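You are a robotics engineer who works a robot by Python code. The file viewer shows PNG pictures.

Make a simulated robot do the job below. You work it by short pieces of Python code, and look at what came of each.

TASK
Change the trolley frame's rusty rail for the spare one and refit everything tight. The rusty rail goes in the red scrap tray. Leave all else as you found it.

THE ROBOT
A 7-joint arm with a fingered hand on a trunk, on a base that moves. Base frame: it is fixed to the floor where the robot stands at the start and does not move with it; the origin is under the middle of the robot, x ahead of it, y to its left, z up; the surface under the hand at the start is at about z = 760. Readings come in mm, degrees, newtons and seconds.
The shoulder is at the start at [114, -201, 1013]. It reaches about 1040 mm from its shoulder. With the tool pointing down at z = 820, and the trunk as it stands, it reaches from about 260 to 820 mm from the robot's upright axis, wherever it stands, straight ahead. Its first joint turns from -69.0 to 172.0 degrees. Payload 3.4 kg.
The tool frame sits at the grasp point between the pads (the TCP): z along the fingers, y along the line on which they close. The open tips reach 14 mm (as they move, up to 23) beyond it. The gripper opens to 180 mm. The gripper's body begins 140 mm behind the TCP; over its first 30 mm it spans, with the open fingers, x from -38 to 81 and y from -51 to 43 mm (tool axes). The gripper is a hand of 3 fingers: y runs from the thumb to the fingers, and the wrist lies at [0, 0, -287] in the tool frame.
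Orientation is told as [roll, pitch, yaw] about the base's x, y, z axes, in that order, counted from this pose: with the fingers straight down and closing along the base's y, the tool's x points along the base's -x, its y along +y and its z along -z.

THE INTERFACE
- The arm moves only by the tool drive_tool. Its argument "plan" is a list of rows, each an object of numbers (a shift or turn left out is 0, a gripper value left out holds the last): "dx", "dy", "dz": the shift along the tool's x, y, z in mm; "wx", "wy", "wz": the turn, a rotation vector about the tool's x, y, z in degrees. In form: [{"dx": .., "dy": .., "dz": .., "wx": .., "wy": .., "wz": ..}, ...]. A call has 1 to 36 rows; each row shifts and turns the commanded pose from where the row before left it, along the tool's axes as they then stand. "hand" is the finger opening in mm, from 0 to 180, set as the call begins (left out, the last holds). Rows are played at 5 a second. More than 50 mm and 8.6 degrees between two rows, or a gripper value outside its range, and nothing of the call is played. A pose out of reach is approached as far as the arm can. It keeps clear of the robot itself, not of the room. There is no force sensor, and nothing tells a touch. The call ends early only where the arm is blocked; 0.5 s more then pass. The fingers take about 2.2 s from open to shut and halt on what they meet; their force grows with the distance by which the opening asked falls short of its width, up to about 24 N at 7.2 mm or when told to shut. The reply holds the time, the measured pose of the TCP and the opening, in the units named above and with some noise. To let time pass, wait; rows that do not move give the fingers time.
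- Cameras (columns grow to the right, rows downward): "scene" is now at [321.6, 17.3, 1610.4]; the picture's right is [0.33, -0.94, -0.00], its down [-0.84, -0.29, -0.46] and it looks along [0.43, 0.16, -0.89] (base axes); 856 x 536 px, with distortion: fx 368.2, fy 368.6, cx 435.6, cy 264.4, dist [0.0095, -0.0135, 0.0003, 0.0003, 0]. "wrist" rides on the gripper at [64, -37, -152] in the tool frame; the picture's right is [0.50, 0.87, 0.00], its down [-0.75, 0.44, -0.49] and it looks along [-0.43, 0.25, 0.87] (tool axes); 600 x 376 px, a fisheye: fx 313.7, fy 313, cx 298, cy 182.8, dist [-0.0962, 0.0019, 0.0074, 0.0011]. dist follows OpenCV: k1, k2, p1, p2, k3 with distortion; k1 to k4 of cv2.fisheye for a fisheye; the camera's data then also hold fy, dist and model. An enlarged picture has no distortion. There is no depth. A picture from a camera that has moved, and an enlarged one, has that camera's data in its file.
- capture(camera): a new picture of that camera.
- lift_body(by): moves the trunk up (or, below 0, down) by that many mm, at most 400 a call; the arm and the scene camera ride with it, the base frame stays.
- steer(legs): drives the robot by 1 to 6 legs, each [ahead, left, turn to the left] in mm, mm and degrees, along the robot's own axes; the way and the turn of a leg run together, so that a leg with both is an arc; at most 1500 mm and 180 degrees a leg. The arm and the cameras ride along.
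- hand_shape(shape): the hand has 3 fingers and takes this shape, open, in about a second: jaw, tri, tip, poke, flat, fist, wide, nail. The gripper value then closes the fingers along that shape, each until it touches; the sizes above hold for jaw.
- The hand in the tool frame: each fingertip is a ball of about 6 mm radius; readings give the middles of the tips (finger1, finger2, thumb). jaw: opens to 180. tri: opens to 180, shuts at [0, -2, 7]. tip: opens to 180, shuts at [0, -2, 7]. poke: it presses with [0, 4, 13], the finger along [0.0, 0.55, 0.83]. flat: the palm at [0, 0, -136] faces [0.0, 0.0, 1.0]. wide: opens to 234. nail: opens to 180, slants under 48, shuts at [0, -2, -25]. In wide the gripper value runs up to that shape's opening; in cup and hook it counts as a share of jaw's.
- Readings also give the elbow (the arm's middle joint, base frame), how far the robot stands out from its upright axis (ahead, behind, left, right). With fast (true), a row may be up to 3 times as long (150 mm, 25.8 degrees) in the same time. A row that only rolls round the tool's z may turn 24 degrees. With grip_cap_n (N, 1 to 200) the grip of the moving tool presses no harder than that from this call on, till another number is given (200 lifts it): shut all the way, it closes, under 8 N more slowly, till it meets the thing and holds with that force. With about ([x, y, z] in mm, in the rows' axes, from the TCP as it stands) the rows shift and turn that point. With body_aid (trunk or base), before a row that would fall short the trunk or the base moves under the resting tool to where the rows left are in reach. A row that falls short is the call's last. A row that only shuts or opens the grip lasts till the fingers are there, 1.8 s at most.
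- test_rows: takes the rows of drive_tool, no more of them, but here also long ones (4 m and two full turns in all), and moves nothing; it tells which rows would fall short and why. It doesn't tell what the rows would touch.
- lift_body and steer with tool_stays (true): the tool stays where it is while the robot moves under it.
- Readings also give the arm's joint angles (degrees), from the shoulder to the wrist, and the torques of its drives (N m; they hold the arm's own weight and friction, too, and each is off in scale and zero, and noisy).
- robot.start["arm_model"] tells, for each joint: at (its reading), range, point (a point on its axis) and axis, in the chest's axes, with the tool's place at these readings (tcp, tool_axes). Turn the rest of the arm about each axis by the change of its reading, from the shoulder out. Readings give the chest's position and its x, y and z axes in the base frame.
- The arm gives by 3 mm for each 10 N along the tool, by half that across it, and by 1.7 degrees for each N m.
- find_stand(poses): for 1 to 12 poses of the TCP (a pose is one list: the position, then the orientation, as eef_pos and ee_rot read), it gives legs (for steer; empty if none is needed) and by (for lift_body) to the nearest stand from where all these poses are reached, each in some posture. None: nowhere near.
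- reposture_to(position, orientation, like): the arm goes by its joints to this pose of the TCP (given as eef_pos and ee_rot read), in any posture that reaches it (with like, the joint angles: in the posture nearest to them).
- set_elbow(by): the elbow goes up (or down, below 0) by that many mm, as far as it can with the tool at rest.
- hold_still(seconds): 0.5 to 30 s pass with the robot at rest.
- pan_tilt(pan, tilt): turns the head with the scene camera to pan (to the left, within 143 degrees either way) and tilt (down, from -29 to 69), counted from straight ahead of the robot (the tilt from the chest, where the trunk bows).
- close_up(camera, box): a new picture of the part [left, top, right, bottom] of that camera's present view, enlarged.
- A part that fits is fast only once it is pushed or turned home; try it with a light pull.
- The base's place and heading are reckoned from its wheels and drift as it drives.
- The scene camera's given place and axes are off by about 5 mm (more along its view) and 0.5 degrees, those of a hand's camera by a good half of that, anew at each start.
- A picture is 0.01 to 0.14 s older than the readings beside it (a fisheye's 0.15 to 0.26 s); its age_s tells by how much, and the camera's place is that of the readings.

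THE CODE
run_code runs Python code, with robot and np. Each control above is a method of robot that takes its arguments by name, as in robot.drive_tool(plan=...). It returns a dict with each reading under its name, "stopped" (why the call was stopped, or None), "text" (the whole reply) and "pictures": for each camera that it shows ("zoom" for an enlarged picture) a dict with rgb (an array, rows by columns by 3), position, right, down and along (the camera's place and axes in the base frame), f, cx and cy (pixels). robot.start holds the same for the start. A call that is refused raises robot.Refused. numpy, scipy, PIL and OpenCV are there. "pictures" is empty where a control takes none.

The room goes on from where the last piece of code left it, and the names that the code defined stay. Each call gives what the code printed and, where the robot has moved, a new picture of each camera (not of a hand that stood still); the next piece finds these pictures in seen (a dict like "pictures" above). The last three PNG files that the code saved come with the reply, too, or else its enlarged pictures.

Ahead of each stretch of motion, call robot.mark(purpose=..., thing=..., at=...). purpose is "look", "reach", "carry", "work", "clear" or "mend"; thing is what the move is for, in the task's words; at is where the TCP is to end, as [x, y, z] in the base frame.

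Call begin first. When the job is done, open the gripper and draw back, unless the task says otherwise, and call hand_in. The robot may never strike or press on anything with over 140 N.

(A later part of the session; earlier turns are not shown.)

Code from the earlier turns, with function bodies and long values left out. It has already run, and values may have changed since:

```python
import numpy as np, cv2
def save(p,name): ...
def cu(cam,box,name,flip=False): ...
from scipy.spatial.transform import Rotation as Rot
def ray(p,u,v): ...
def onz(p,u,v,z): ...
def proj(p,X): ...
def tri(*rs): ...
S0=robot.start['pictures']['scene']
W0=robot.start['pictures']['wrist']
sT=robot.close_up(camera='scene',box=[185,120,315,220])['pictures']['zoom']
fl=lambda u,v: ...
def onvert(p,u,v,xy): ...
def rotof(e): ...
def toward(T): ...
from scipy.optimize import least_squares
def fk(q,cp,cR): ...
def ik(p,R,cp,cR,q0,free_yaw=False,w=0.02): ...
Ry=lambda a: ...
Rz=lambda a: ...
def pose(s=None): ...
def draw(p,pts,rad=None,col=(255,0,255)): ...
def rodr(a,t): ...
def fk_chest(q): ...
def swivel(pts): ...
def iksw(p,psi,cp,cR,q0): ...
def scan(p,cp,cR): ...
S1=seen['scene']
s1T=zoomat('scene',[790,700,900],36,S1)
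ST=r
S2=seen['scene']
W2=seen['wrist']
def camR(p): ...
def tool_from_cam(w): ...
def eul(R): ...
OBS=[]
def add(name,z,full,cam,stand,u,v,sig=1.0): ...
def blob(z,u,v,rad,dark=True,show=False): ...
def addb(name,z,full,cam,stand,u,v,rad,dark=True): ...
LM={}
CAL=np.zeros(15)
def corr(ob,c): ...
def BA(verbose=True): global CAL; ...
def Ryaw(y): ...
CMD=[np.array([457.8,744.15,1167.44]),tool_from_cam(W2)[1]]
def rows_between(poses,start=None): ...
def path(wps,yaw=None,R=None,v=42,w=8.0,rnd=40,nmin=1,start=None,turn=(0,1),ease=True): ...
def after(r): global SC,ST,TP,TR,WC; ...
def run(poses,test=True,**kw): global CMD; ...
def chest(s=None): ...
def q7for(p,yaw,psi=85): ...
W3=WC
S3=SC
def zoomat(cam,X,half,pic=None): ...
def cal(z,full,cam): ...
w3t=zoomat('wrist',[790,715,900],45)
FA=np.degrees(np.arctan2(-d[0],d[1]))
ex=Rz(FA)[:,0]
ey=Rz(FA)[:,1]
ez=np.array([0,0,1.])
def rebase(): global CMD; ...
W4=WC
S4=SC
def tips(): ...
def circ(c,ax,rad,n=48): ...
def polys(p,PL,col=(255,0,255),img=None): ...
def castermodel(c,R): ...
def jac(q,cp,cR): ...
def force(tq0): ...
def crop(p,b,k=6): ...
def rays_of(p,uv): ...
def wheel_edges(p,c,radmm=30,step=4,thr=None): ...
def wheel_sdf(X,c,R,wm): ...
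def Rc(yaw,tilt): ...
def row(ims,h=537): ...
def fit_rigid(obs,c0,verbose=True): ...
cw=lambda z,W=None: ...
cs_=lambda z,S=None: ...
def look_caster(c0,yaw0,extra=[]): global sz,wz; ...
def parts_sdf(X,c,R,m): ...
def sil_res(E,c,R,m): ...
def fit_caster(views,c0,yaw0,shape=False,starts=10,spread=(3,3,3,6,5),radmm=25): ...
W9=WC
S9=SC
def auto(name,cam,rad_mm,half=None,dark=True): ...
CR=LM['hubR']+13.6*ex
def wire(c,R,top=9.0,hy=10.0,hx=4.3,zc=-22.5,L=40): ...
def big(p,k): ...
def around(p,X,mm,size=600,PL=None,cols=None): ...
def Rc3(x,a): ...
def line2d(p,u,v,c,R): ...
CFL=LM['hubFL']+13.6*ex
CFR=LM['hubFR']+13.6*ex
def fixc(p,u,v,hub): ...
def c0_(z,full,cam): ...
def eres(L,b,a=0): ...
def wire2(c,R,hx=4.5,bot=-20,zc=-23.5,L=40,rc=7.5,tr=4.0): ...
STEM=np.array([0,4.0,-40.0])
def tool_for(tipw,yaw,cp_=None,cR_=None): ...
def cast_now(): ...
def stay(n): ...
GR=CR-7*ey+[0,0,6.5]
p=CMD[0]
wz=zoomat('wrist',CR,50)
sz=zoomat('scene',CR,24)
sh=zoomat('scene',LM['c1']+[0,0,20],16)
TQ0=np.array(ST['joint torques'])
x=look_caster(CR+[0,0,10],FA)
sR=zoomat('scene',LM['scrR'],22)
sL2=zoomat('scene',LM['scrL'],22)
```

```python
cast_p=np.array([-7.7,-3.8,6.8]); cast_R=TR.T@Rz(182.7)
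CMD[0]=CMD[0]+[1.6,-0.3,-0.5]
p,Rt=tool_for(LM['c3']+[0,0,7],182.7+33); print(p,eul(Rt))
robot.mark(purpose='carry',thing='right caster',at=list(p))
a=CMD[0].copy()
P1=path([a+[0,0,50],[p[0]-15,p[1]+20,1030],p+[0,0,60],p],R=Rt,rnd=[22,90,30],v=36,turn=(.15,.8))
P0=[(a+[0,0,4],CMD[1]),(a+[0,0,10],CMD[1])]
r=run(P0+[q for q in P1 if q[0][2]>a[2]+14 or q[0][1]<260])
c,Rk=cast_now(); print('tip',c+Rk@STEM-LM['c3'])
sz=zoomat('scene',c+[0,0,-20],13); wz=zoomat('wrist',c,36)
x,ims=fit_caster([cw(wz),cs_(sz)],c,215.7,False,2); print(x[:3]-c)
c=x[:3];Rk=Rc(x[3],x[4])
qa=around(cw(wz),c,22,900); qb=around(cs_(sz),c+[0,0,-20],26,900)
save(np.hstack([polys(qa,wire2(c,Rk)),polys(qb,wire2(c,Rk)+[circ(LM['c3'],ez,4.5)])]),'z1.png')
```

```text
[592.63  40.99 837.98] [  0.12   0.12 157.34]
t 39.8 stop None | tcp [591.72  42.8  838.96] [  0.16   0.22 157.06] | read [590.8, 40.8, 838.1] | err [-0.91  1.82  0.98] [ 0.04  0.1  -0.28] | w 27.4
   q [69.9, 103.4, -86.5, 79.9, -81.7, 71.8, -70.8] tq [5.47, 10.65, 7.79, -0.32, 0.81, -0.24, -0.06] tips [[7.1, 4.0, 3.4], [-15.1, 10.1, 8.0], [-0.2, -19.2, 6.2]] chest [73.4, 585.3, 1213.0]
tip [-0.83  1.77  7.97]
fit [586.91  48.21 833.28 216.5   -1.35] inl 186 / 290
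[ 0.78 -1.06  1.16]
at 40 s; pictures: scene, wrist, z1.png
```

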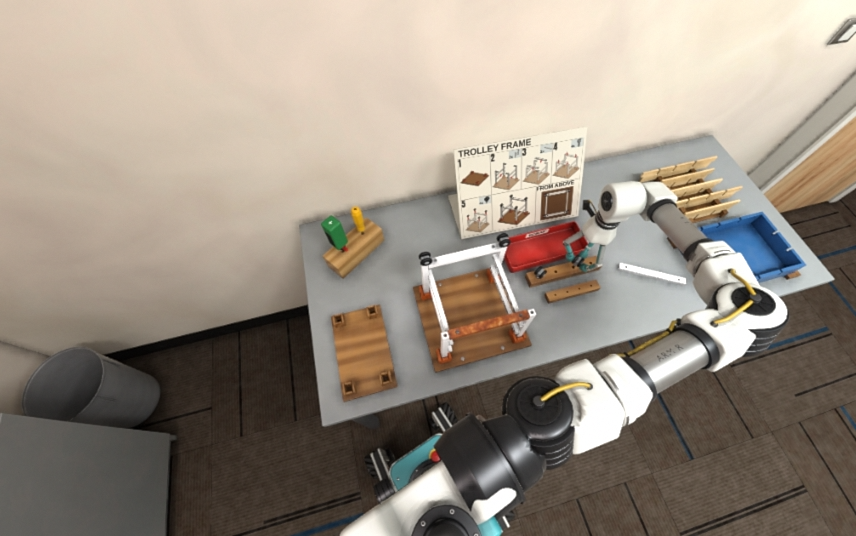

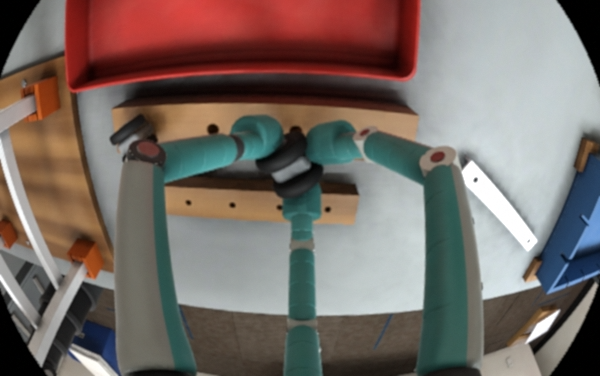

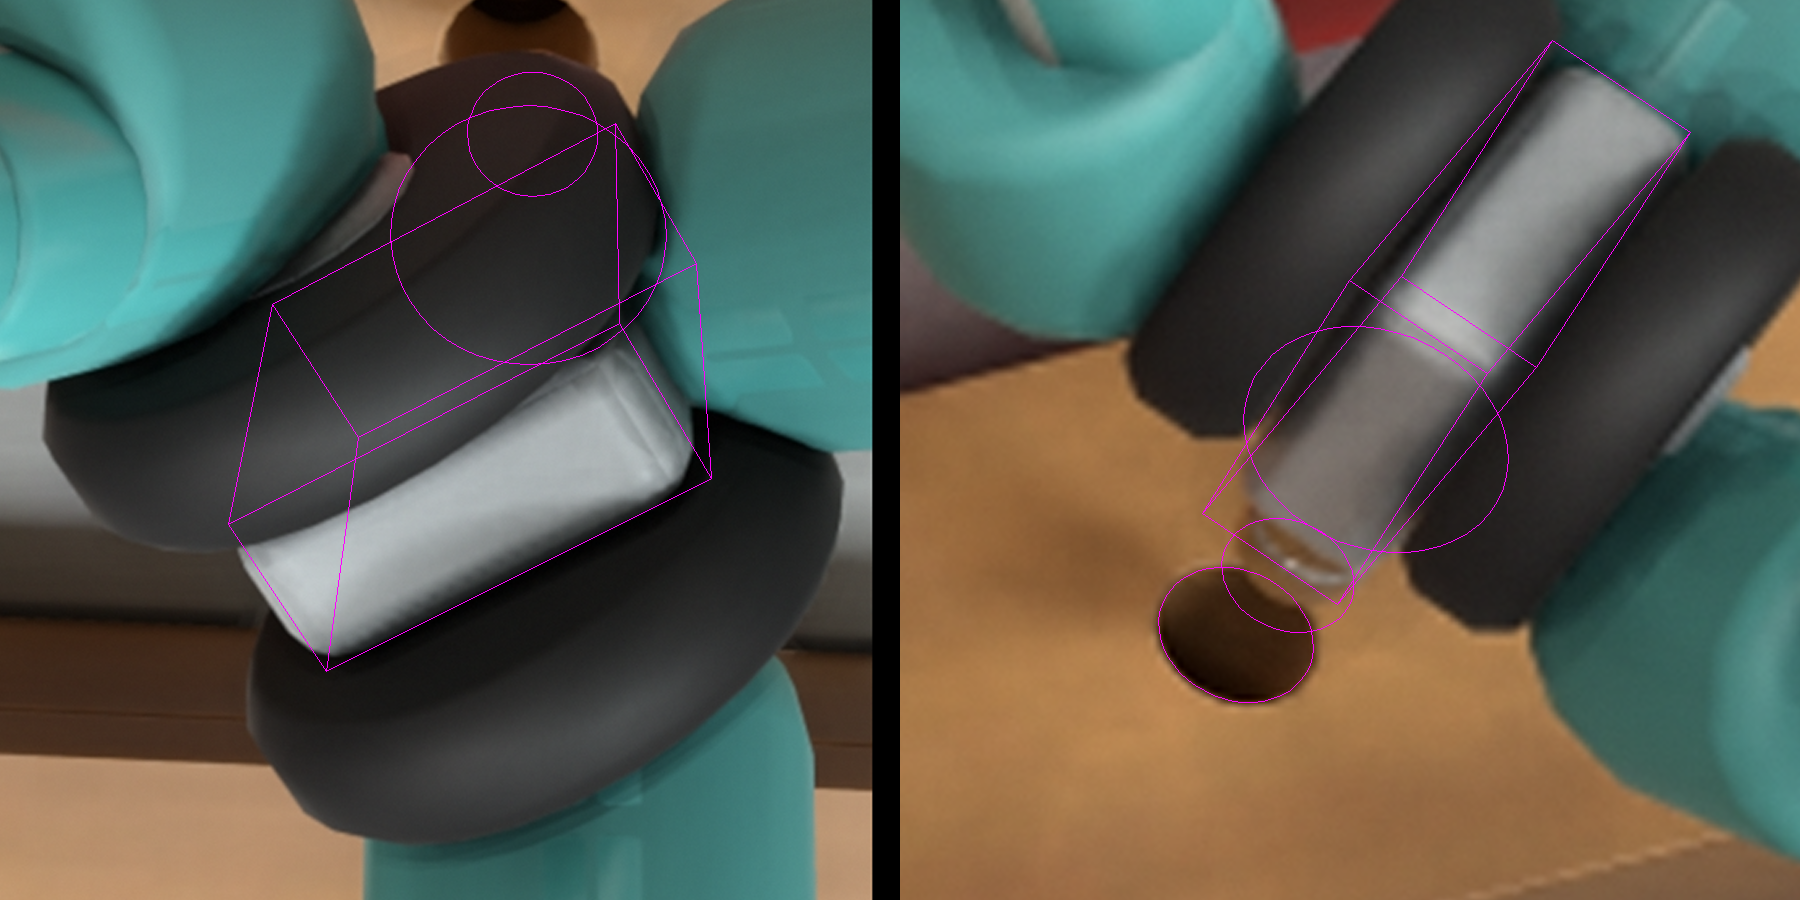

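```python
DW=np.zeros(6)
def holeobs(names,cam='wrist'):
    out=[]
    for n,rad in names:
        full=WC if cam=='wrist' else SC
        z=zoomat(cam,LM[n],24 if cam=='wrist' else 22); zc=cal(z,full,cam); u,v=proj(zc,LM[n]); k=z['f']/((LM[n]-zc['position'])@zc['along'])
        a,b,dia=blob(z,u,v,rad*k); print(n,'off',np.array([a-u,b-v])/k,'dia',round(dia/k,1)); out.append((n,z,a,b))
    return out
def reloc(obs):
    """small correction of the wrist camera's pose (about the TCP) from known points"""
    Rs=[(LM[n] if isinstance(n,str) else n,)+ray(cal(z,WC,'wrist'),u,v) for n,z,u,v in obs]
    def res(x):
        M=Rot.from_rotvec(np.radians(x[3:])).as_matrix()
        return np.r_[np.concatenate([np.cross(X-(M@(o-TP)+TP+x[:3]),M@d) for X,o,d in Rs])/0.2,x[:3]/0.9,x[3:]/0.15]
    s=least_squares(res,np.zeros(6)); print('reloc',s.x,'res',np.linalg.norm(s.fun[:-6].reshape(-1,3),axis=1)*.2); return s.x
def cw(z,W=None,dw=None):
    c=cal(z,W or WC,'wrist'); x=DW if (dw is None and W is None) else (np.zeros(6) if dw is None else dw)
    M=Rot.from_rotvec(np.radians(x[3:])).as_matrix(); c['position']=M@(c['position']-TP)+TP+x[:3]
    for a in ('right','down','along'): c[a]=M@c[a]
    return c
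_after=after
def after(r):
    global DW
    DW=np.zeros(6); _after(r)
ob=holeobs([('c2',8),('s1',6),('s2',6),('s4',6),('r1',5.5)])
for n,z,u,v in ob: add(n,z,WC,'wrist',1,u,v)
DW=reloc(ob)
x,ims=fit_caster([cw(wz),cs_(sz)],c,215.7,False,2); c=x[:3]
L=[(line2d(p,u,v,c,Rc(x[3],x[4])),s,k) for p,u,v,s,k in [(around(cw(wz),qa['position']*0+np.array([586.91,48.21,833.28]),22,900),0,0,1,'r')][:0]]
qa=around(cw(wz),c,22,900); qb=around(cs_(sz),c+[0,0,-20],26,900)
for a in (0,):
    Rk=Rc3(x,a); print('tip',c+Rk@STEM-LM['c3'])
save(np.hstack([polys(qa,wire2(c,Rk)+[circ(LM['c3'],ez,4.5)]),polys(qb,wire2(c,Rk)+[circ(LM['c3'],ez,4.5)])]),'z1.png')
```

```text
c2 off [-0.56  2.69] dia 13.6
s1 off [-1.54 -0.41] dia 5.4
s2 off [-1.3  -0.54] dia 5.4
s4 off [-1.16 -0.49] dia 5.4
r1 off [-0.6  -1.01] dia 6.2
reloc [ 1.03 -1.38 -0.04 -0.04  0.53 -0.3 ] res [2.15 1.04 0.76 0.27 0.56]
fit [587.53  47.04 832.72 216.7   -1.85] inl 198 / 290
tip [-0.44 -1.14  8.58]
at 40 s; pictures: z1.png
```

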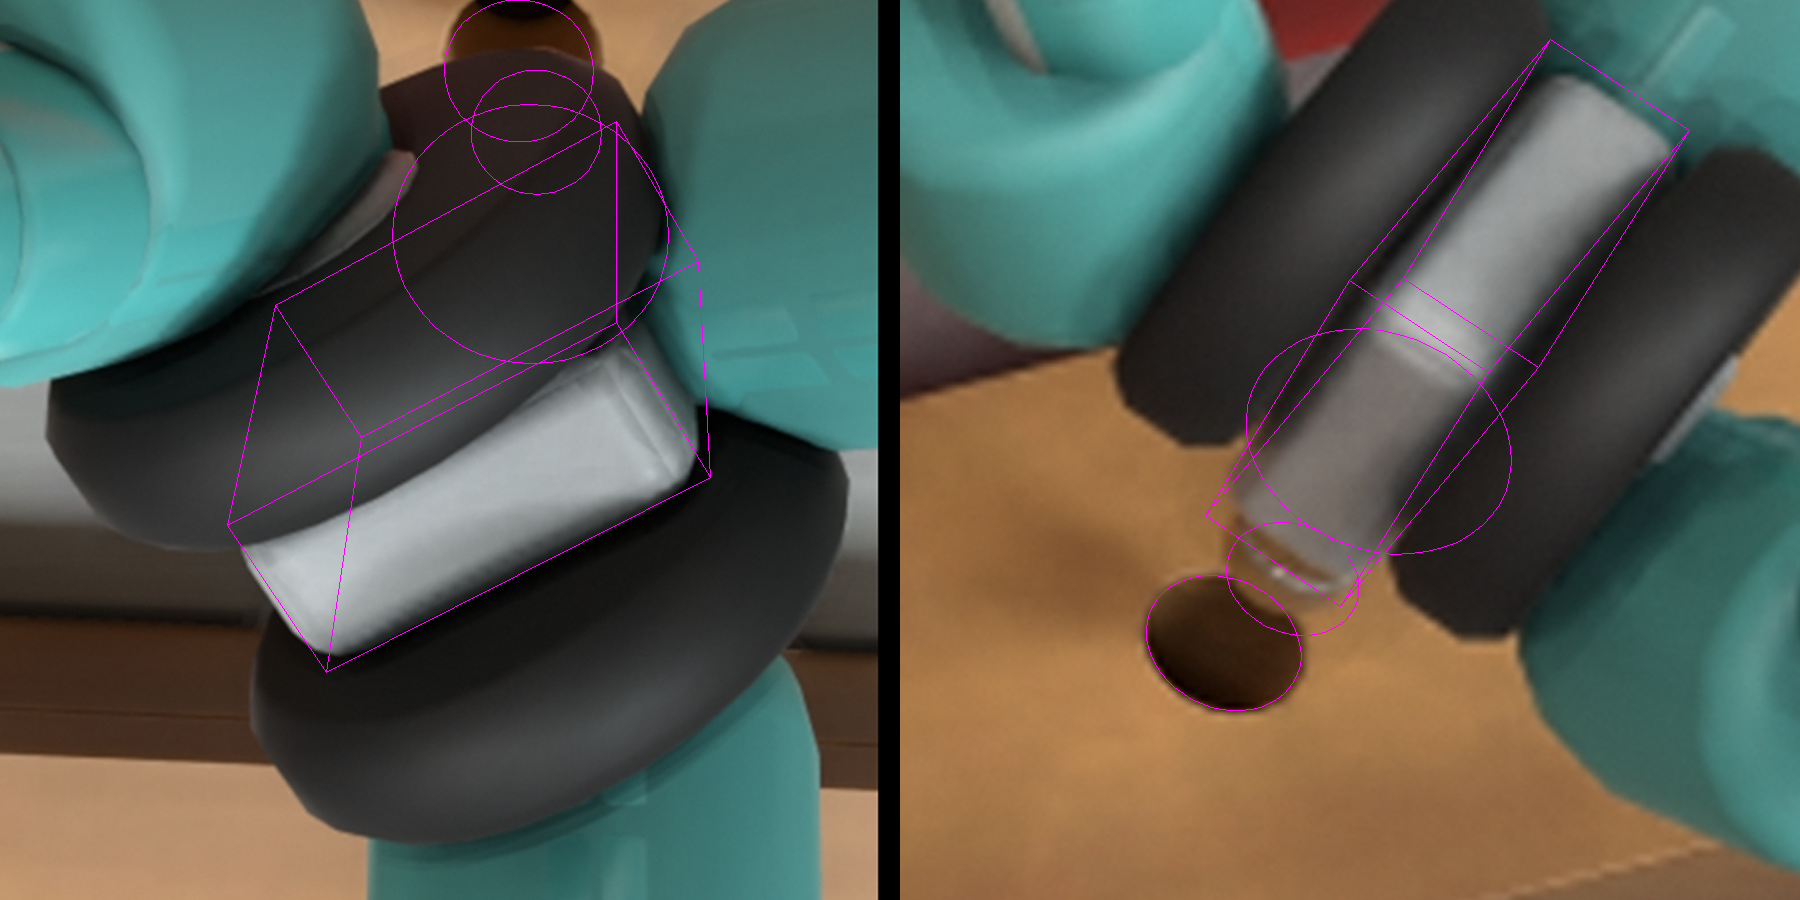

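```python
k=[i for i,o in enumerate(OBS) if o['n']=='c2' and o['vid']==id(WC)]; OBS.pop(k[0])
DW=reloc(ob[1:])
x,ims=fit_caster([cw(wz),cs_(sz)],c,215.7,False,2); c=x[:3]
qa=around(cw(wz),c,22,900)
n,e=line2d(qb,392,612,c,Rc(x[3],x[4])); print('tip near edge y',(e-n[1]*-40)/n[0],' upright would be 0.5')
o,d=ray(qb,403,572); t=(c[2]-39-o[2])/d[2]; print('tip by head cam',o+t*d-LM['c3'])
print('tip',c+Rc3(x,0)@STEM-LM['c3'], 'true tcp',TP+DW[:3],'cmd',CMD[0])
save(polys(qa,wire2(c,Rc3(x,0))+[circ(LM['c3'],ez,4.5)]),'z1.png')
```

```text
reloc [-0.8  -1.32 -0.43 -0.06  0.01 -0.08] res [0.06 0.06 0.14 0.12]
fit [586.58  47.18 833.35 216.48  -0.13] inl 193 / 284
tip near edge y 2.3234684294514487  upright would be 0.5
tip by head cam [-0.89 -1.06 10.19]
tip [-0.45 -0.29  9.19] true tcp [590.92  41.49 838.54] cmd [592.63  40.99 837.98]
at 40 s; pictures: z1.png
```

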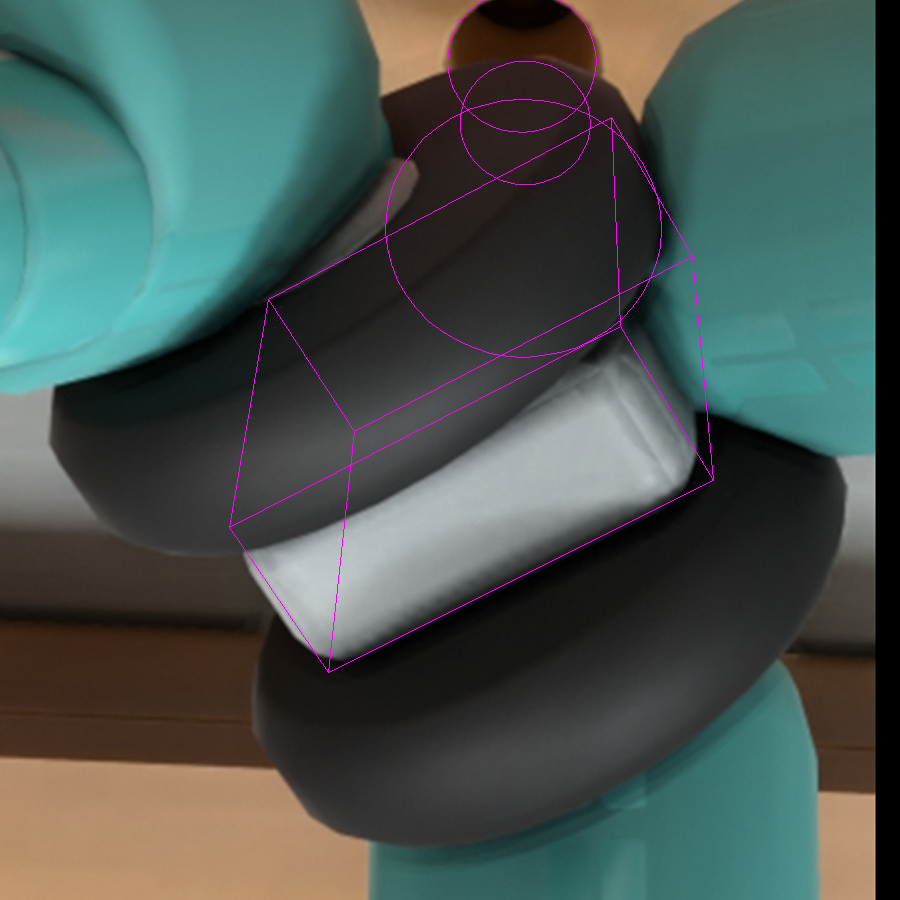

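```python
TQ0=np.array(ST['joint torques']); cast_p=TR.T@(c-TP-DW[:3]); cast_R=TR.T@Rc3(x,2.5)
p=CMD[0]+[-0.1,1.3,0]
robot.mark(purpose='carry',thing='right caster',at=list(p+[0,0,-24.5]))
r=run(path([p+[0,0,-5],p+[0,0,-24.5]],v=4.5,rnd=2))
print('force',force(TQ0))
c,Rk=cast_now(); print('tip',c+Rk@STEM-LM['c3'])
sz=zoomat('scene',c+[0,0,-20],13); wz=zoomat('wrist',c,36)
save(np.hstack([polys(around(cw(wz),c,22,600),wire2(c,Rk)),polys(around(cs_(sz),c+[0,0,-20],26,600),wire2(c,Rk)+[circ(LM['c3'],ez,4.5)])]),'z1.png')
```

```text
t 42.1 stop None | tcp [592.91  43.03 813.67] [  0.24   0.16 157.09] | read [590.3, 42.5, 814.9] | err [0.38 0.74 0.19] [ 0.12  0.05 -0.25] | w 27.1
   q [68.6, 102.1, -88.8, 78.9, -80.8, 68.4, -70.9] tq [6.15, 9.43, 8.33, -0.64, 0.95, -0.42, -0.07] tips [[7.1, 4.0, 3.4], [-15.1, 10.1, 8.0], [0.3, -17.6, 5.9]] chest [73.3, 585.3, 1213.0]
force [0.78 0.27 0.44]
tip [  2.51  -0.19 -15.46]
at 42 s; pictures: scene, wrist, z1.png
```

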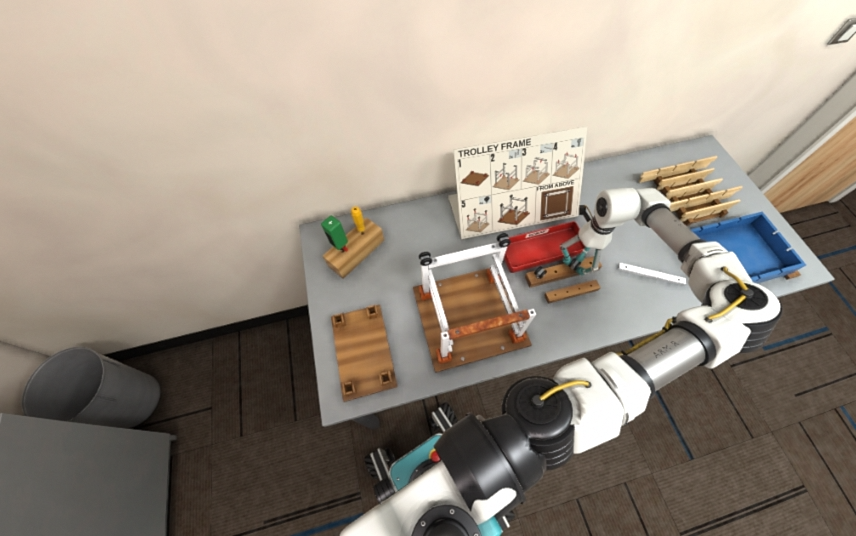

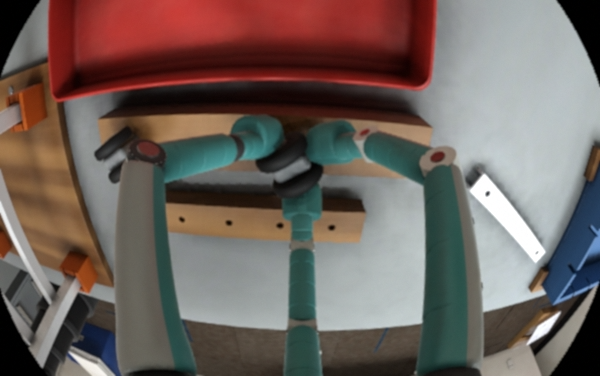

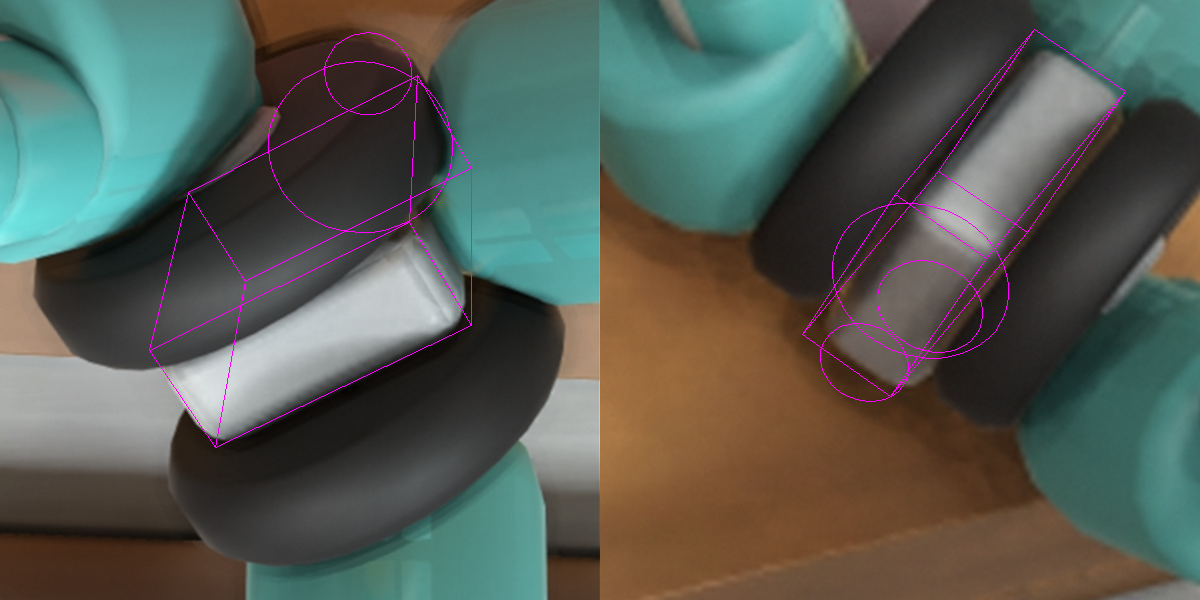

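```python
robot.mark(purpose='clear',thing='right caster',at=list(CMD[0]))
r=run(stay(2),hand=62)
S1c=c0_(S1,S1,'scene'); S3c=cal(S3,S3,'scene')
print('poster TL',tri(ray(S1c,424,128),ray(S3c,455,151)),'BL',tri(ray(S1c,416,216),ray(cs_(SC),463,238)),'TR',onz(S3c,587,128,1020))
sY=zoomat('scene',LM['ytop']+[0,0,-60],22); sYc=cs_(sY)
yt=LM['ytop']
im=polys(sYc,[circ(yt+[0,0,-h],ez,rr) for h,rr in [(0,9),(12,14),(55,14),(75,10),(92,12),(100,10),(124,4.5)]])
save(row([sY['rgb'],im],600),'z1.png')
w3tc=around(cal(w3t,W3,'wrist'),yt+[0,0,-60],75,900); save(polys(w3tc,[[yt+[0,0,-h],yt+[-14,30,-h]] for h in range(0,130,10)]),'z2.png')
```

```text
t 43.6 stop None | tcp [593.29  43.23 813.68] [  0.18   0.21 157.08] | read [590.7, 42.8, 814.9] | err [0.76 0.94 0.2 ] [ 0.06  0.09 -0.26] | w 61.1
   q [68.6, 102.1, -88.8, 79.0, -80.8, 68.3, -70.9] tq [5.78, 10.81, 7.63, -0.78, 0.81, -0.16, -0.09] tips [[31.8, 18.3, 6.4], [-32.0, 18.9, 7.5], [0.1, -37.0, 6.2]] chest [73.4, 585.4, 1213.0]
poster TL (array([ 916.84,  365.73, 1022.44]), [0.32, 0.32]) BL (array([784.49, 353.85, 744.95]), [0.63, 0.63]) TR [ 935.93  -52.95 1020.  ]
at 44 s; pictures: scene, wrist, z1.png, z2.png
```

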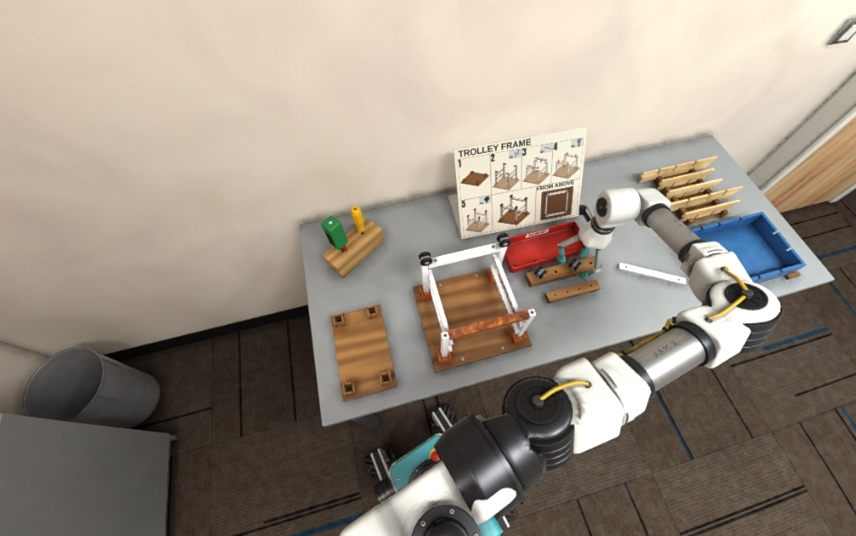

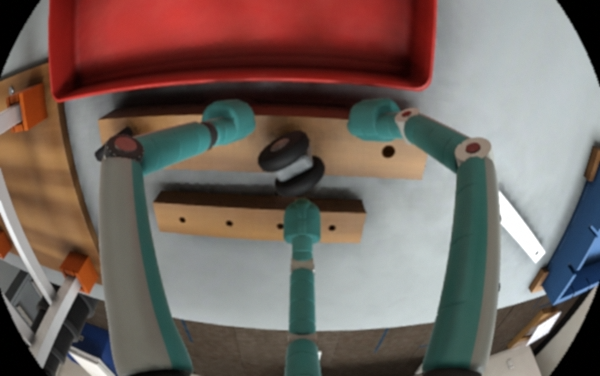

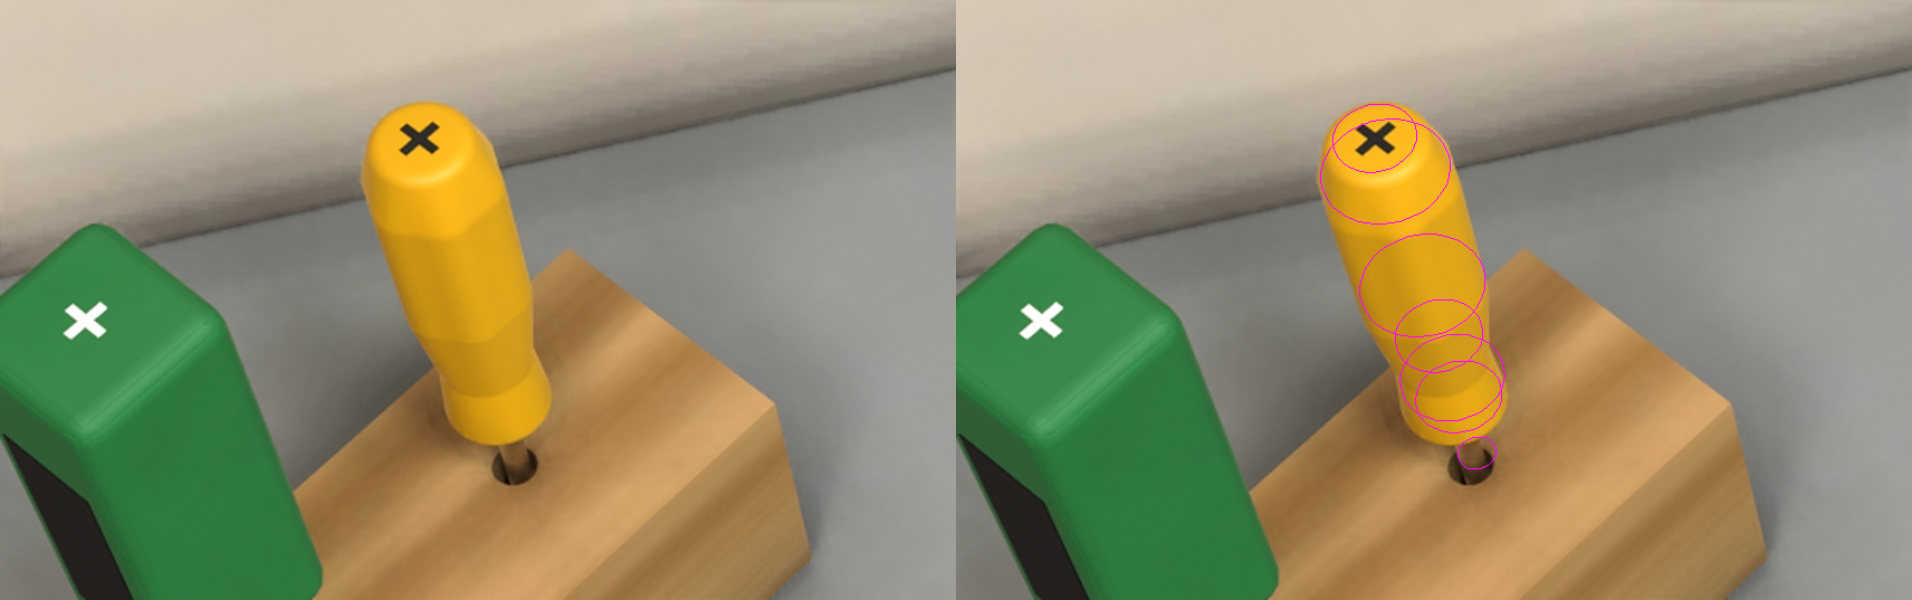

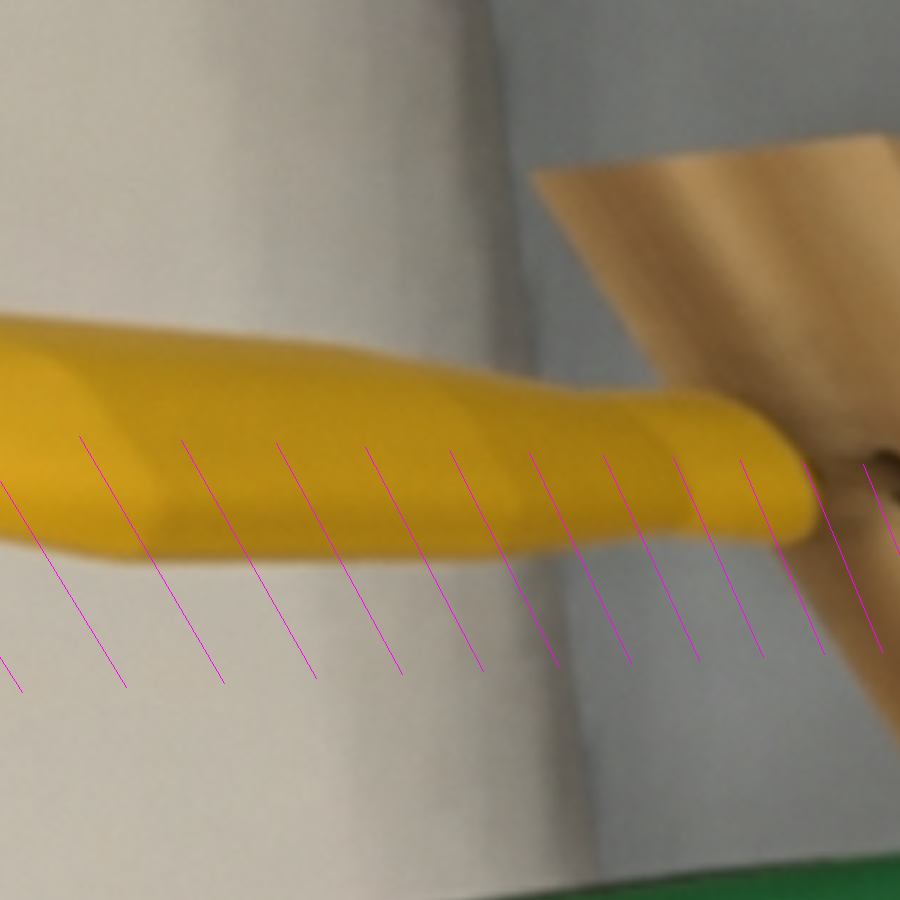

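```python
a=CMD[0].copy(); pre=LM['ytop']+[0,0,36]
robot.mark(purpose='reach',thing='yellow screwdriver',at=list(pre))
P=path([a+[0,0,120],[585,150,1075],[610,470,1075],pre+[-25,-22,50],pre],yaw=160,rnd=[60,80,120,40],v=44)
print(len(P))
r=run(P)
if r:
    wY=zoomat('wrist',LM['ytop']+[0,0,-25],40); sY=zoomat('scene',LM['ytop']+[0,0,-60],22); wG=zoomat('wrist',LM['gtop']+[0,0,-50],70)
    save(row([draw(cw(wY),[LM['ytop']]),draw(cw(wG),[LM['gtop']])],900),'z1.png'); save(draw(cs_(sY),[LM['ytop']]),'z2.png')
```

```text
23
t 49.5 stop None | tcp [816.9  678.9  988.41] [  0.01  -0.36 159.42] | read [816.9, 678.1, 988.9] | err [ 0.05 -1.02  0.35] [ 0.01 -0.36 -0.58] | w 61.2
   q [95.9, 20.0, -81.5, 34.3, -96.4, 97.4, -34.5] tq [30.12, 0.45, 5.04, 1.83, 0.96, -0.1, -0.04] tips [[31.8, 18.3, 6.4], [-32.0, 18.9, 7.5], [0.1, -37.0, 6.2]] chest [75.1, 590.8, 1215.7]
at 50 s; pictures: scene, wrist, z1.png, z2.png
```

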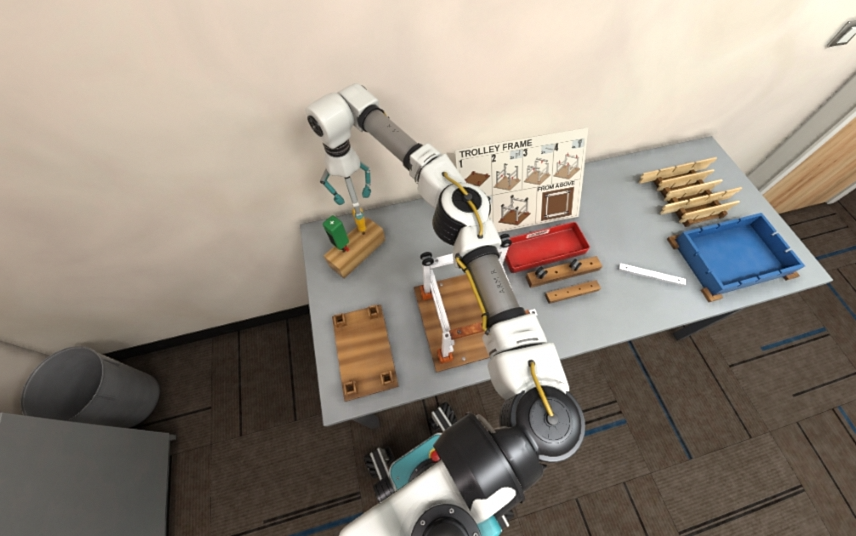

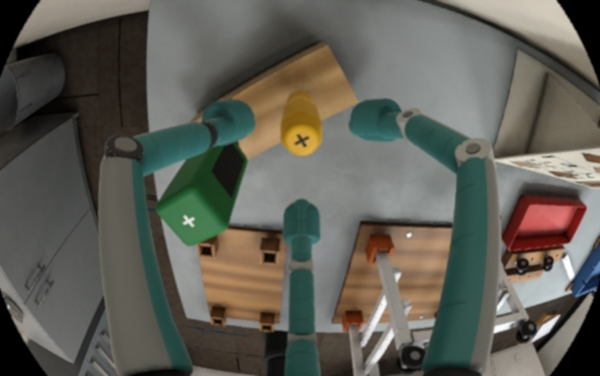

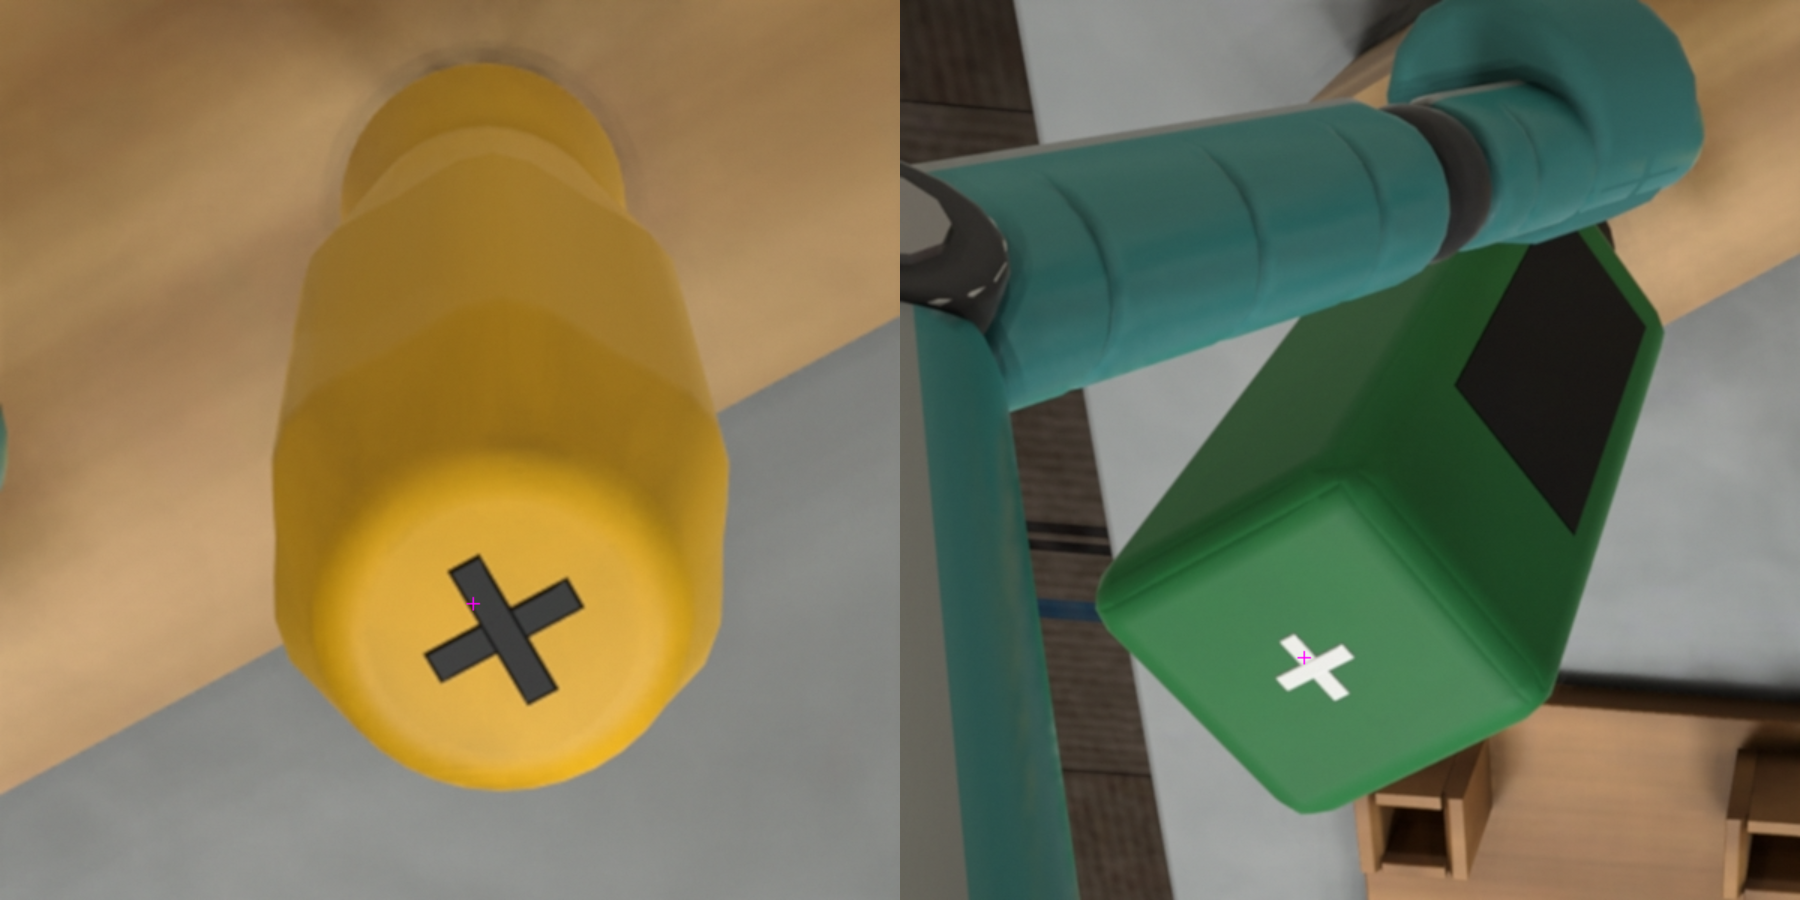

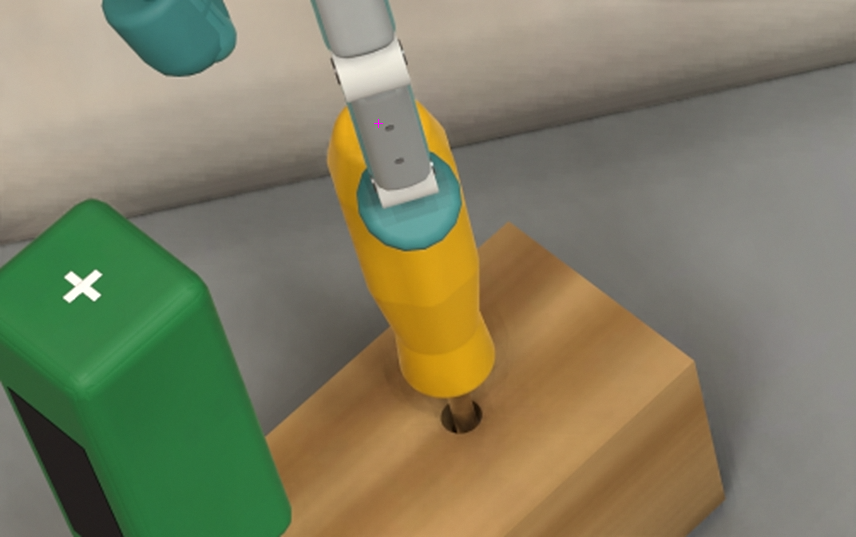

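```python
pts=[CFL+13.6*ex,CFR+13.6*ex,LM['scrFL'],LM['scrFR']]
wA=zoomat('wrist',CFL,24); wB=zoomat('wrist',CFR,24)
save(np.hstack([draw(cw(wA),pts),draw(cw(wB),pts)]),'z1.png')
```

```text
at 50 s; pictures: z1.png
```

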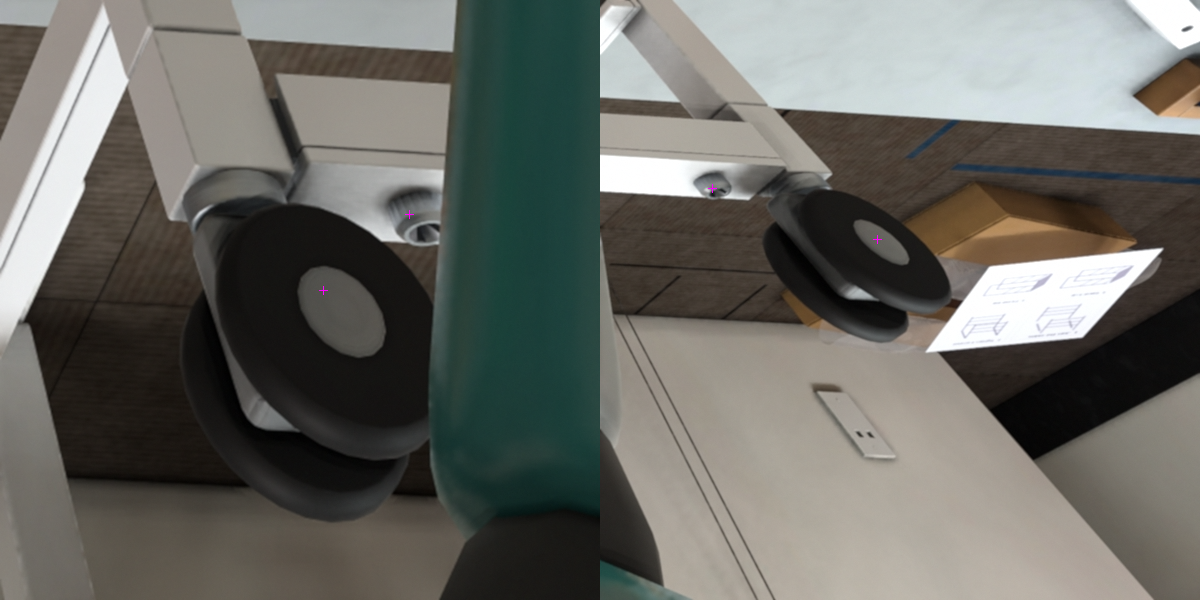

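```python
from scipy.sparse import lil_matrix
VD={}
def BA(verbose=()):
    global CAL
    names=sorted({o['n'] for o in OBS if len({x['vid'] for x in OBS if x['n']==o['n']})>1})
    obs=[o for o in OBS if o['n'] in names]; vids=sorted({o['vid'] for o in obs}); vi=np.array([vids.index(o['vid']) for o in obs])
    vw=np.array([[o['cam']=='wrist' for o in obs if o['vid']==v][0] for v in vids])
    X0=np.array([LM[n] if n in LM else tri(*[corr(o,CAL) for o in obs if o['n']==n])[0] for n in names])
    pri=np.array([4,4,7,.4,.4,.4, 2.5,2.5,3,.25,.25,.25, 15,15,1.0])
    vp=np.where(vw[:,None],[.9,.9,.9,.12,.12,.12],[.25,.25,.25,.015,.015,.015]).ravel()
    idx=np.array([names.index(o['n']) for o in obs]); nv=len(vids)*6
    O=np.array([o['o'] for o in obs]);RR=np.array([o['R'] for o in obs]);D=np.array([o['d'] for o in obs])
    isw=np.array([o['cam']=='wrist' for o in obs]); st0=np.array([o['stand']==0 for o in obs]); sg=np.array([o['sig'] for o in obs])
    def err(x):
        c=x[:15]; V=x[15:15+nv].reshape(-1,6)[vi]
        t=np.where(isw[:,None],c[6:9],c[0:3]); d=np.where(isw[:,None],Rot.from_rotvec(np.radians(c[9:12])).apply(D),Rot.from_rotvec(np.radians(c[3:6])).apply(D))
        o=O+np.einsum('nij,nj->ni',RR,t)+V[:,:3]; d=Rot.from_rotvec(np.radians(V[:,3:])).apply(np.einsum('nij,nj->ni',RR,d))
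        M=rodr([0,0,1],np.radians(c[14])); o=np.where(st0[:,None],o@M.T+[c[12],c[13],0],o); d=np.where(st0[:,None],d@M.T,d)
        v=x[15+nv:].reshape(-1,3)[idx]-o; return np.cross(v,d),np.linalg.norm(v,axis=1)
    def res(x):
        e,L=err(x); return np.r_[(e/np.hypot(L*sg*.6,0.1)[:,None]).ravel(),x[:15]/pri,x[15:15+nv]/vp]
    s=least_squares(res,np.r_[CAL,np.concatenate([VD.get(v,np.zeros(6)) for v in vids]),X0.ravel()],loss='soft_l1',f_scale=2.5)
    CAL=s.x[:15]; sd=np.sqrt(np.diag(np.linalg.inv(s.jac.T@s.jac))); e,L=err(s.x); en=np.linalg.norm(e,axis=1)
    for j,v in enumerate(vids): VD[v]=s.x[15+6*j:21+6*j]
    for i,n in enumerate(names):
        k=15+nv+3*i; LM[n]=s.x[k:k+3]
        if verbose is True or n in verbose: print(n,LM[n],'sd',sd[k:k+3],'res',en[idx==i])
    print('scene',CAL[:6],'wrist',CAL[6:12],'odo',CAL[12:],'max res',en.max().round(2));print(' sd',sd[:15])
KEEP=[WC,SC,W9,S9,W3,S3,W4,S4,W2,S2,S1,S0,W0]
def dw_from_BA():
    v=VD[id(WC)]; o=np.array(WC['position']); M=Rot.from_rotvec(np.radians(v[3:])).as_matrix()
    return np.r_[o+v[:3]+M@(TP-o)-TP,v[3:]]
add('ytop',wY,WC,'wrist',1,336,420);add('gtop',wG,WC,'wrist',1,276.7,444.7)
add('gtop',sY,SC,'scene',1,83,286)
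BA(True)
DW=reloc([('ytop',wY,336,420),('gtop',wG,276.7,444.7),(LM['hubFL']+27.2*ex,wA,342,311),(LM['hubFR']+27.2*ex,wB,281,241)])
print(dw_from_BA(),'true tcp - ytop',TP+DW[:3]-LM['ytop'])
print('hole',onz(cs_(sY),461,416,822), 'cross dir',[np.degrees(np.arctan2(*(onz(cw(wY),*b,952)-onz(cw(wY),*a,952))[1::-1])) for a,b in [((465/1.5,563/1.5),(543/1.5,696/1.5)),((433/1.5,668/1.5),(575/1.5,592/1.5))]])
print('hole tri',tri(ray(cs_(sY),461,416),ray(c0_(s1T,S1,'scene'),564,353),ray(c0_(sT,S0,'scene'),547,297)))
```

```text
c1 [580.79 163.97 785.05] sd [0.75 0.72 2.81] res [0.23 0.07 0.14 0.07 0.03 0.06]
c2 [585.41 104.12 784.63] sd [0.79 0.76 2.82] res [0.05 0.06 0.1  0.08 0.06 0.02]
c3 [589.86  44.23 784.58] sd [0.85 0.8  2.82] res [0.08 0.05 0.03 0.05 0.02 0.06]
c4 [594.36 -15.69 784.56] sd [0.92 0.85 2.83] res [0.07 0.13 0.08 0.01]
gtop [761.14 746.18 984.02] sd [0.75 0.71 2.85] res [0.08 0.07 0.08 0.03 0.06 0.01 0.07]
hubFL [581.68 510.69 992.43] sd [0.83 0.81 2.97] res [0.03 0.07 0.03]
hubFR [597.33 299.58 992.29] sd [0.66 0.63 2.79] res [0.3  0.12 0.02 0.08]
hubL [382.38 496.1  992.25] sd [0.66 0.61 2.78] res [0.13 0.17 0.14 0.1 ]
hubR [398.14 284.75 991.71] sd [0.7  0.67 2.78] res [0.24 0.14 0.13]
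r1 [ 564.8  -129.46  770.5 ] sd [1.03 1.   2.91] res [0.14 0.16 0.09 0.17 0.02 0.03]
r2 [ 491.92 -271.83  770.25] sd [1.2  1.31 3.19] res [0.12 0.09 0.1  0.07]
s1 [513.34 128.88 776.95] sd [0.77 0.75 2.81] res [0.25 0.05 0.09 0.03 0.05 0.01 0.01]
s2 [516.32  89.01 776.93] sd [0.8  0.77 2.82] res [0.24 0.06 0.02 0.02 0.01 0.01]
s3 [519.31  49.07 776.78] sd [0.86 0.81 2.86] res [0.08 0.09 0.02 0.05]
s4 [522.25   9.22 776.87] sd [0.87 0.84 2.84] res [0.05 0.17 0.02 0.02 0.08 0.04]
scrFL [597.35 486.19 972.79] sd [0.93 0.9  3.04] res [0.35 0.25 0.58]
scrFR [609.16 326.37 972.66] sd [0.75 0.64 2.83] res [0.05 0.08]
scrL [397.97 471.29 973.04] sd [0.64 0.61 2.78] res [0.1  0.1  0.12 0.04 0.07 0.01]
scrR [409.84 311.6  972.62] sd [0.7  0.67 2.79] res [0.44 0.18 0.33]
ytop [816.83 679.41 953.78] sd [0.74 0.72 2.88] res [0.22 0.19 0.21 0.18 0.02]
scene [ 0.98  3.38  8.1   0.29 -0.03 -0.32] wrist [-1.13  0.41 -2.01  0.14 -0.18 -0.16] odo [6.63 8.83 0.54] max res 0.58
 sd [1.   1.7  2.57 0.07 0.05 0.08 0.77 1.52 2.41 0.14 0.11 0.1  0.67 0.67
 0.03]
reloc [ 0.22  1.24 -0.33 -0.   -0.11  0.07] res [0.03 0.08 0.14 0.07]
[ 0.26  1.18 -0.28  0.06 -0.02 -0.01] true tcp - ytop [ 0.29  0.74 34.3 ]
hole [819.26 682.29 822.  ] cross dir [np.float64(-141.37029358925506), np.float64(-50.5035495650308)]
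hole tri (array([815.76, 681.75, 827.34]), [0.09, 0.04, 0.08])
at 50 s; pictures: none, as the robot has not moved
```

```python
GY=np.array([816.3,679.8,916.0])
robot.mark(purpose='reach',thing='yellow screwdriver',at=list(GY))
r=run(path([GY],yaw=132,v=16,turn=(0,.9)),hand=50)
TQ0=np.array(ST['joint torques'])
wY0=zoomat('wrist',LM['ytop']+[0,0,-25],70); a0=draw(cw(wY0),[LM['ytop']]+tips())
r=run(stay(5),hand=10)
print('force',force(TQ0))
wY=zoomat('wrist',LM['ytop']+[0,0,-25],70); sY=zoomat('scene',LM['ytop']+[0,0,-60],26)
save(row([a0,draw(cw(wY),[LM['ytop']]+tips())],700),'z1.png'); save(draw(cs_(sY),[LM['ytop']]),'z2.png')
```

```text
t 51.5 stop None | tcp [817.41 678.63 916.87] [  0.14  -0.16 131.66] | read [816.9, 676.7, 916.6] | err [ 1.11 -1.17  0.87] [ 0.14 -0.16 -0.34] | w 49.4
   q [90.2, 21.0, -82.0, 36.3, -97.4, 91.9, -5.9] tq [29.62, 0.11, 5.18, 1.39, 0.82, -0.26, -0.1] tips [[27.4, 15.7, 7.8], [-27.4, 15.6, 7.6], [-0.4, -30.9, 6.5]] chest [75.2, 590.9, 1215.7]
t 53.5 stop None | tcp [816.71 678.57 916.62] [  0.2   -0.17 131.79] | read [816.3, 677.4, 916.4] | err [ 0.41 -1.23  0.62] [ 0.2  -0.17 -0.21] | w 23.0
   q [90.2, 21.0, -82.0, 36.3, -97.4, 91.9, -6.0] tq [30.89, 1.07, 5.56, 1.74, 0.92, 0.06, -0.09] tips [[14.4, 9.4, 6.0], [-15.9, 9.8, 7.4], [0.5, -13.6, 6.2]] chest [75.6, 591.1, 1215.7]
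force [-0.82 -0.83  2.33]
at 54 s; pictures: scene, wrist, z1.png, z2.png
```

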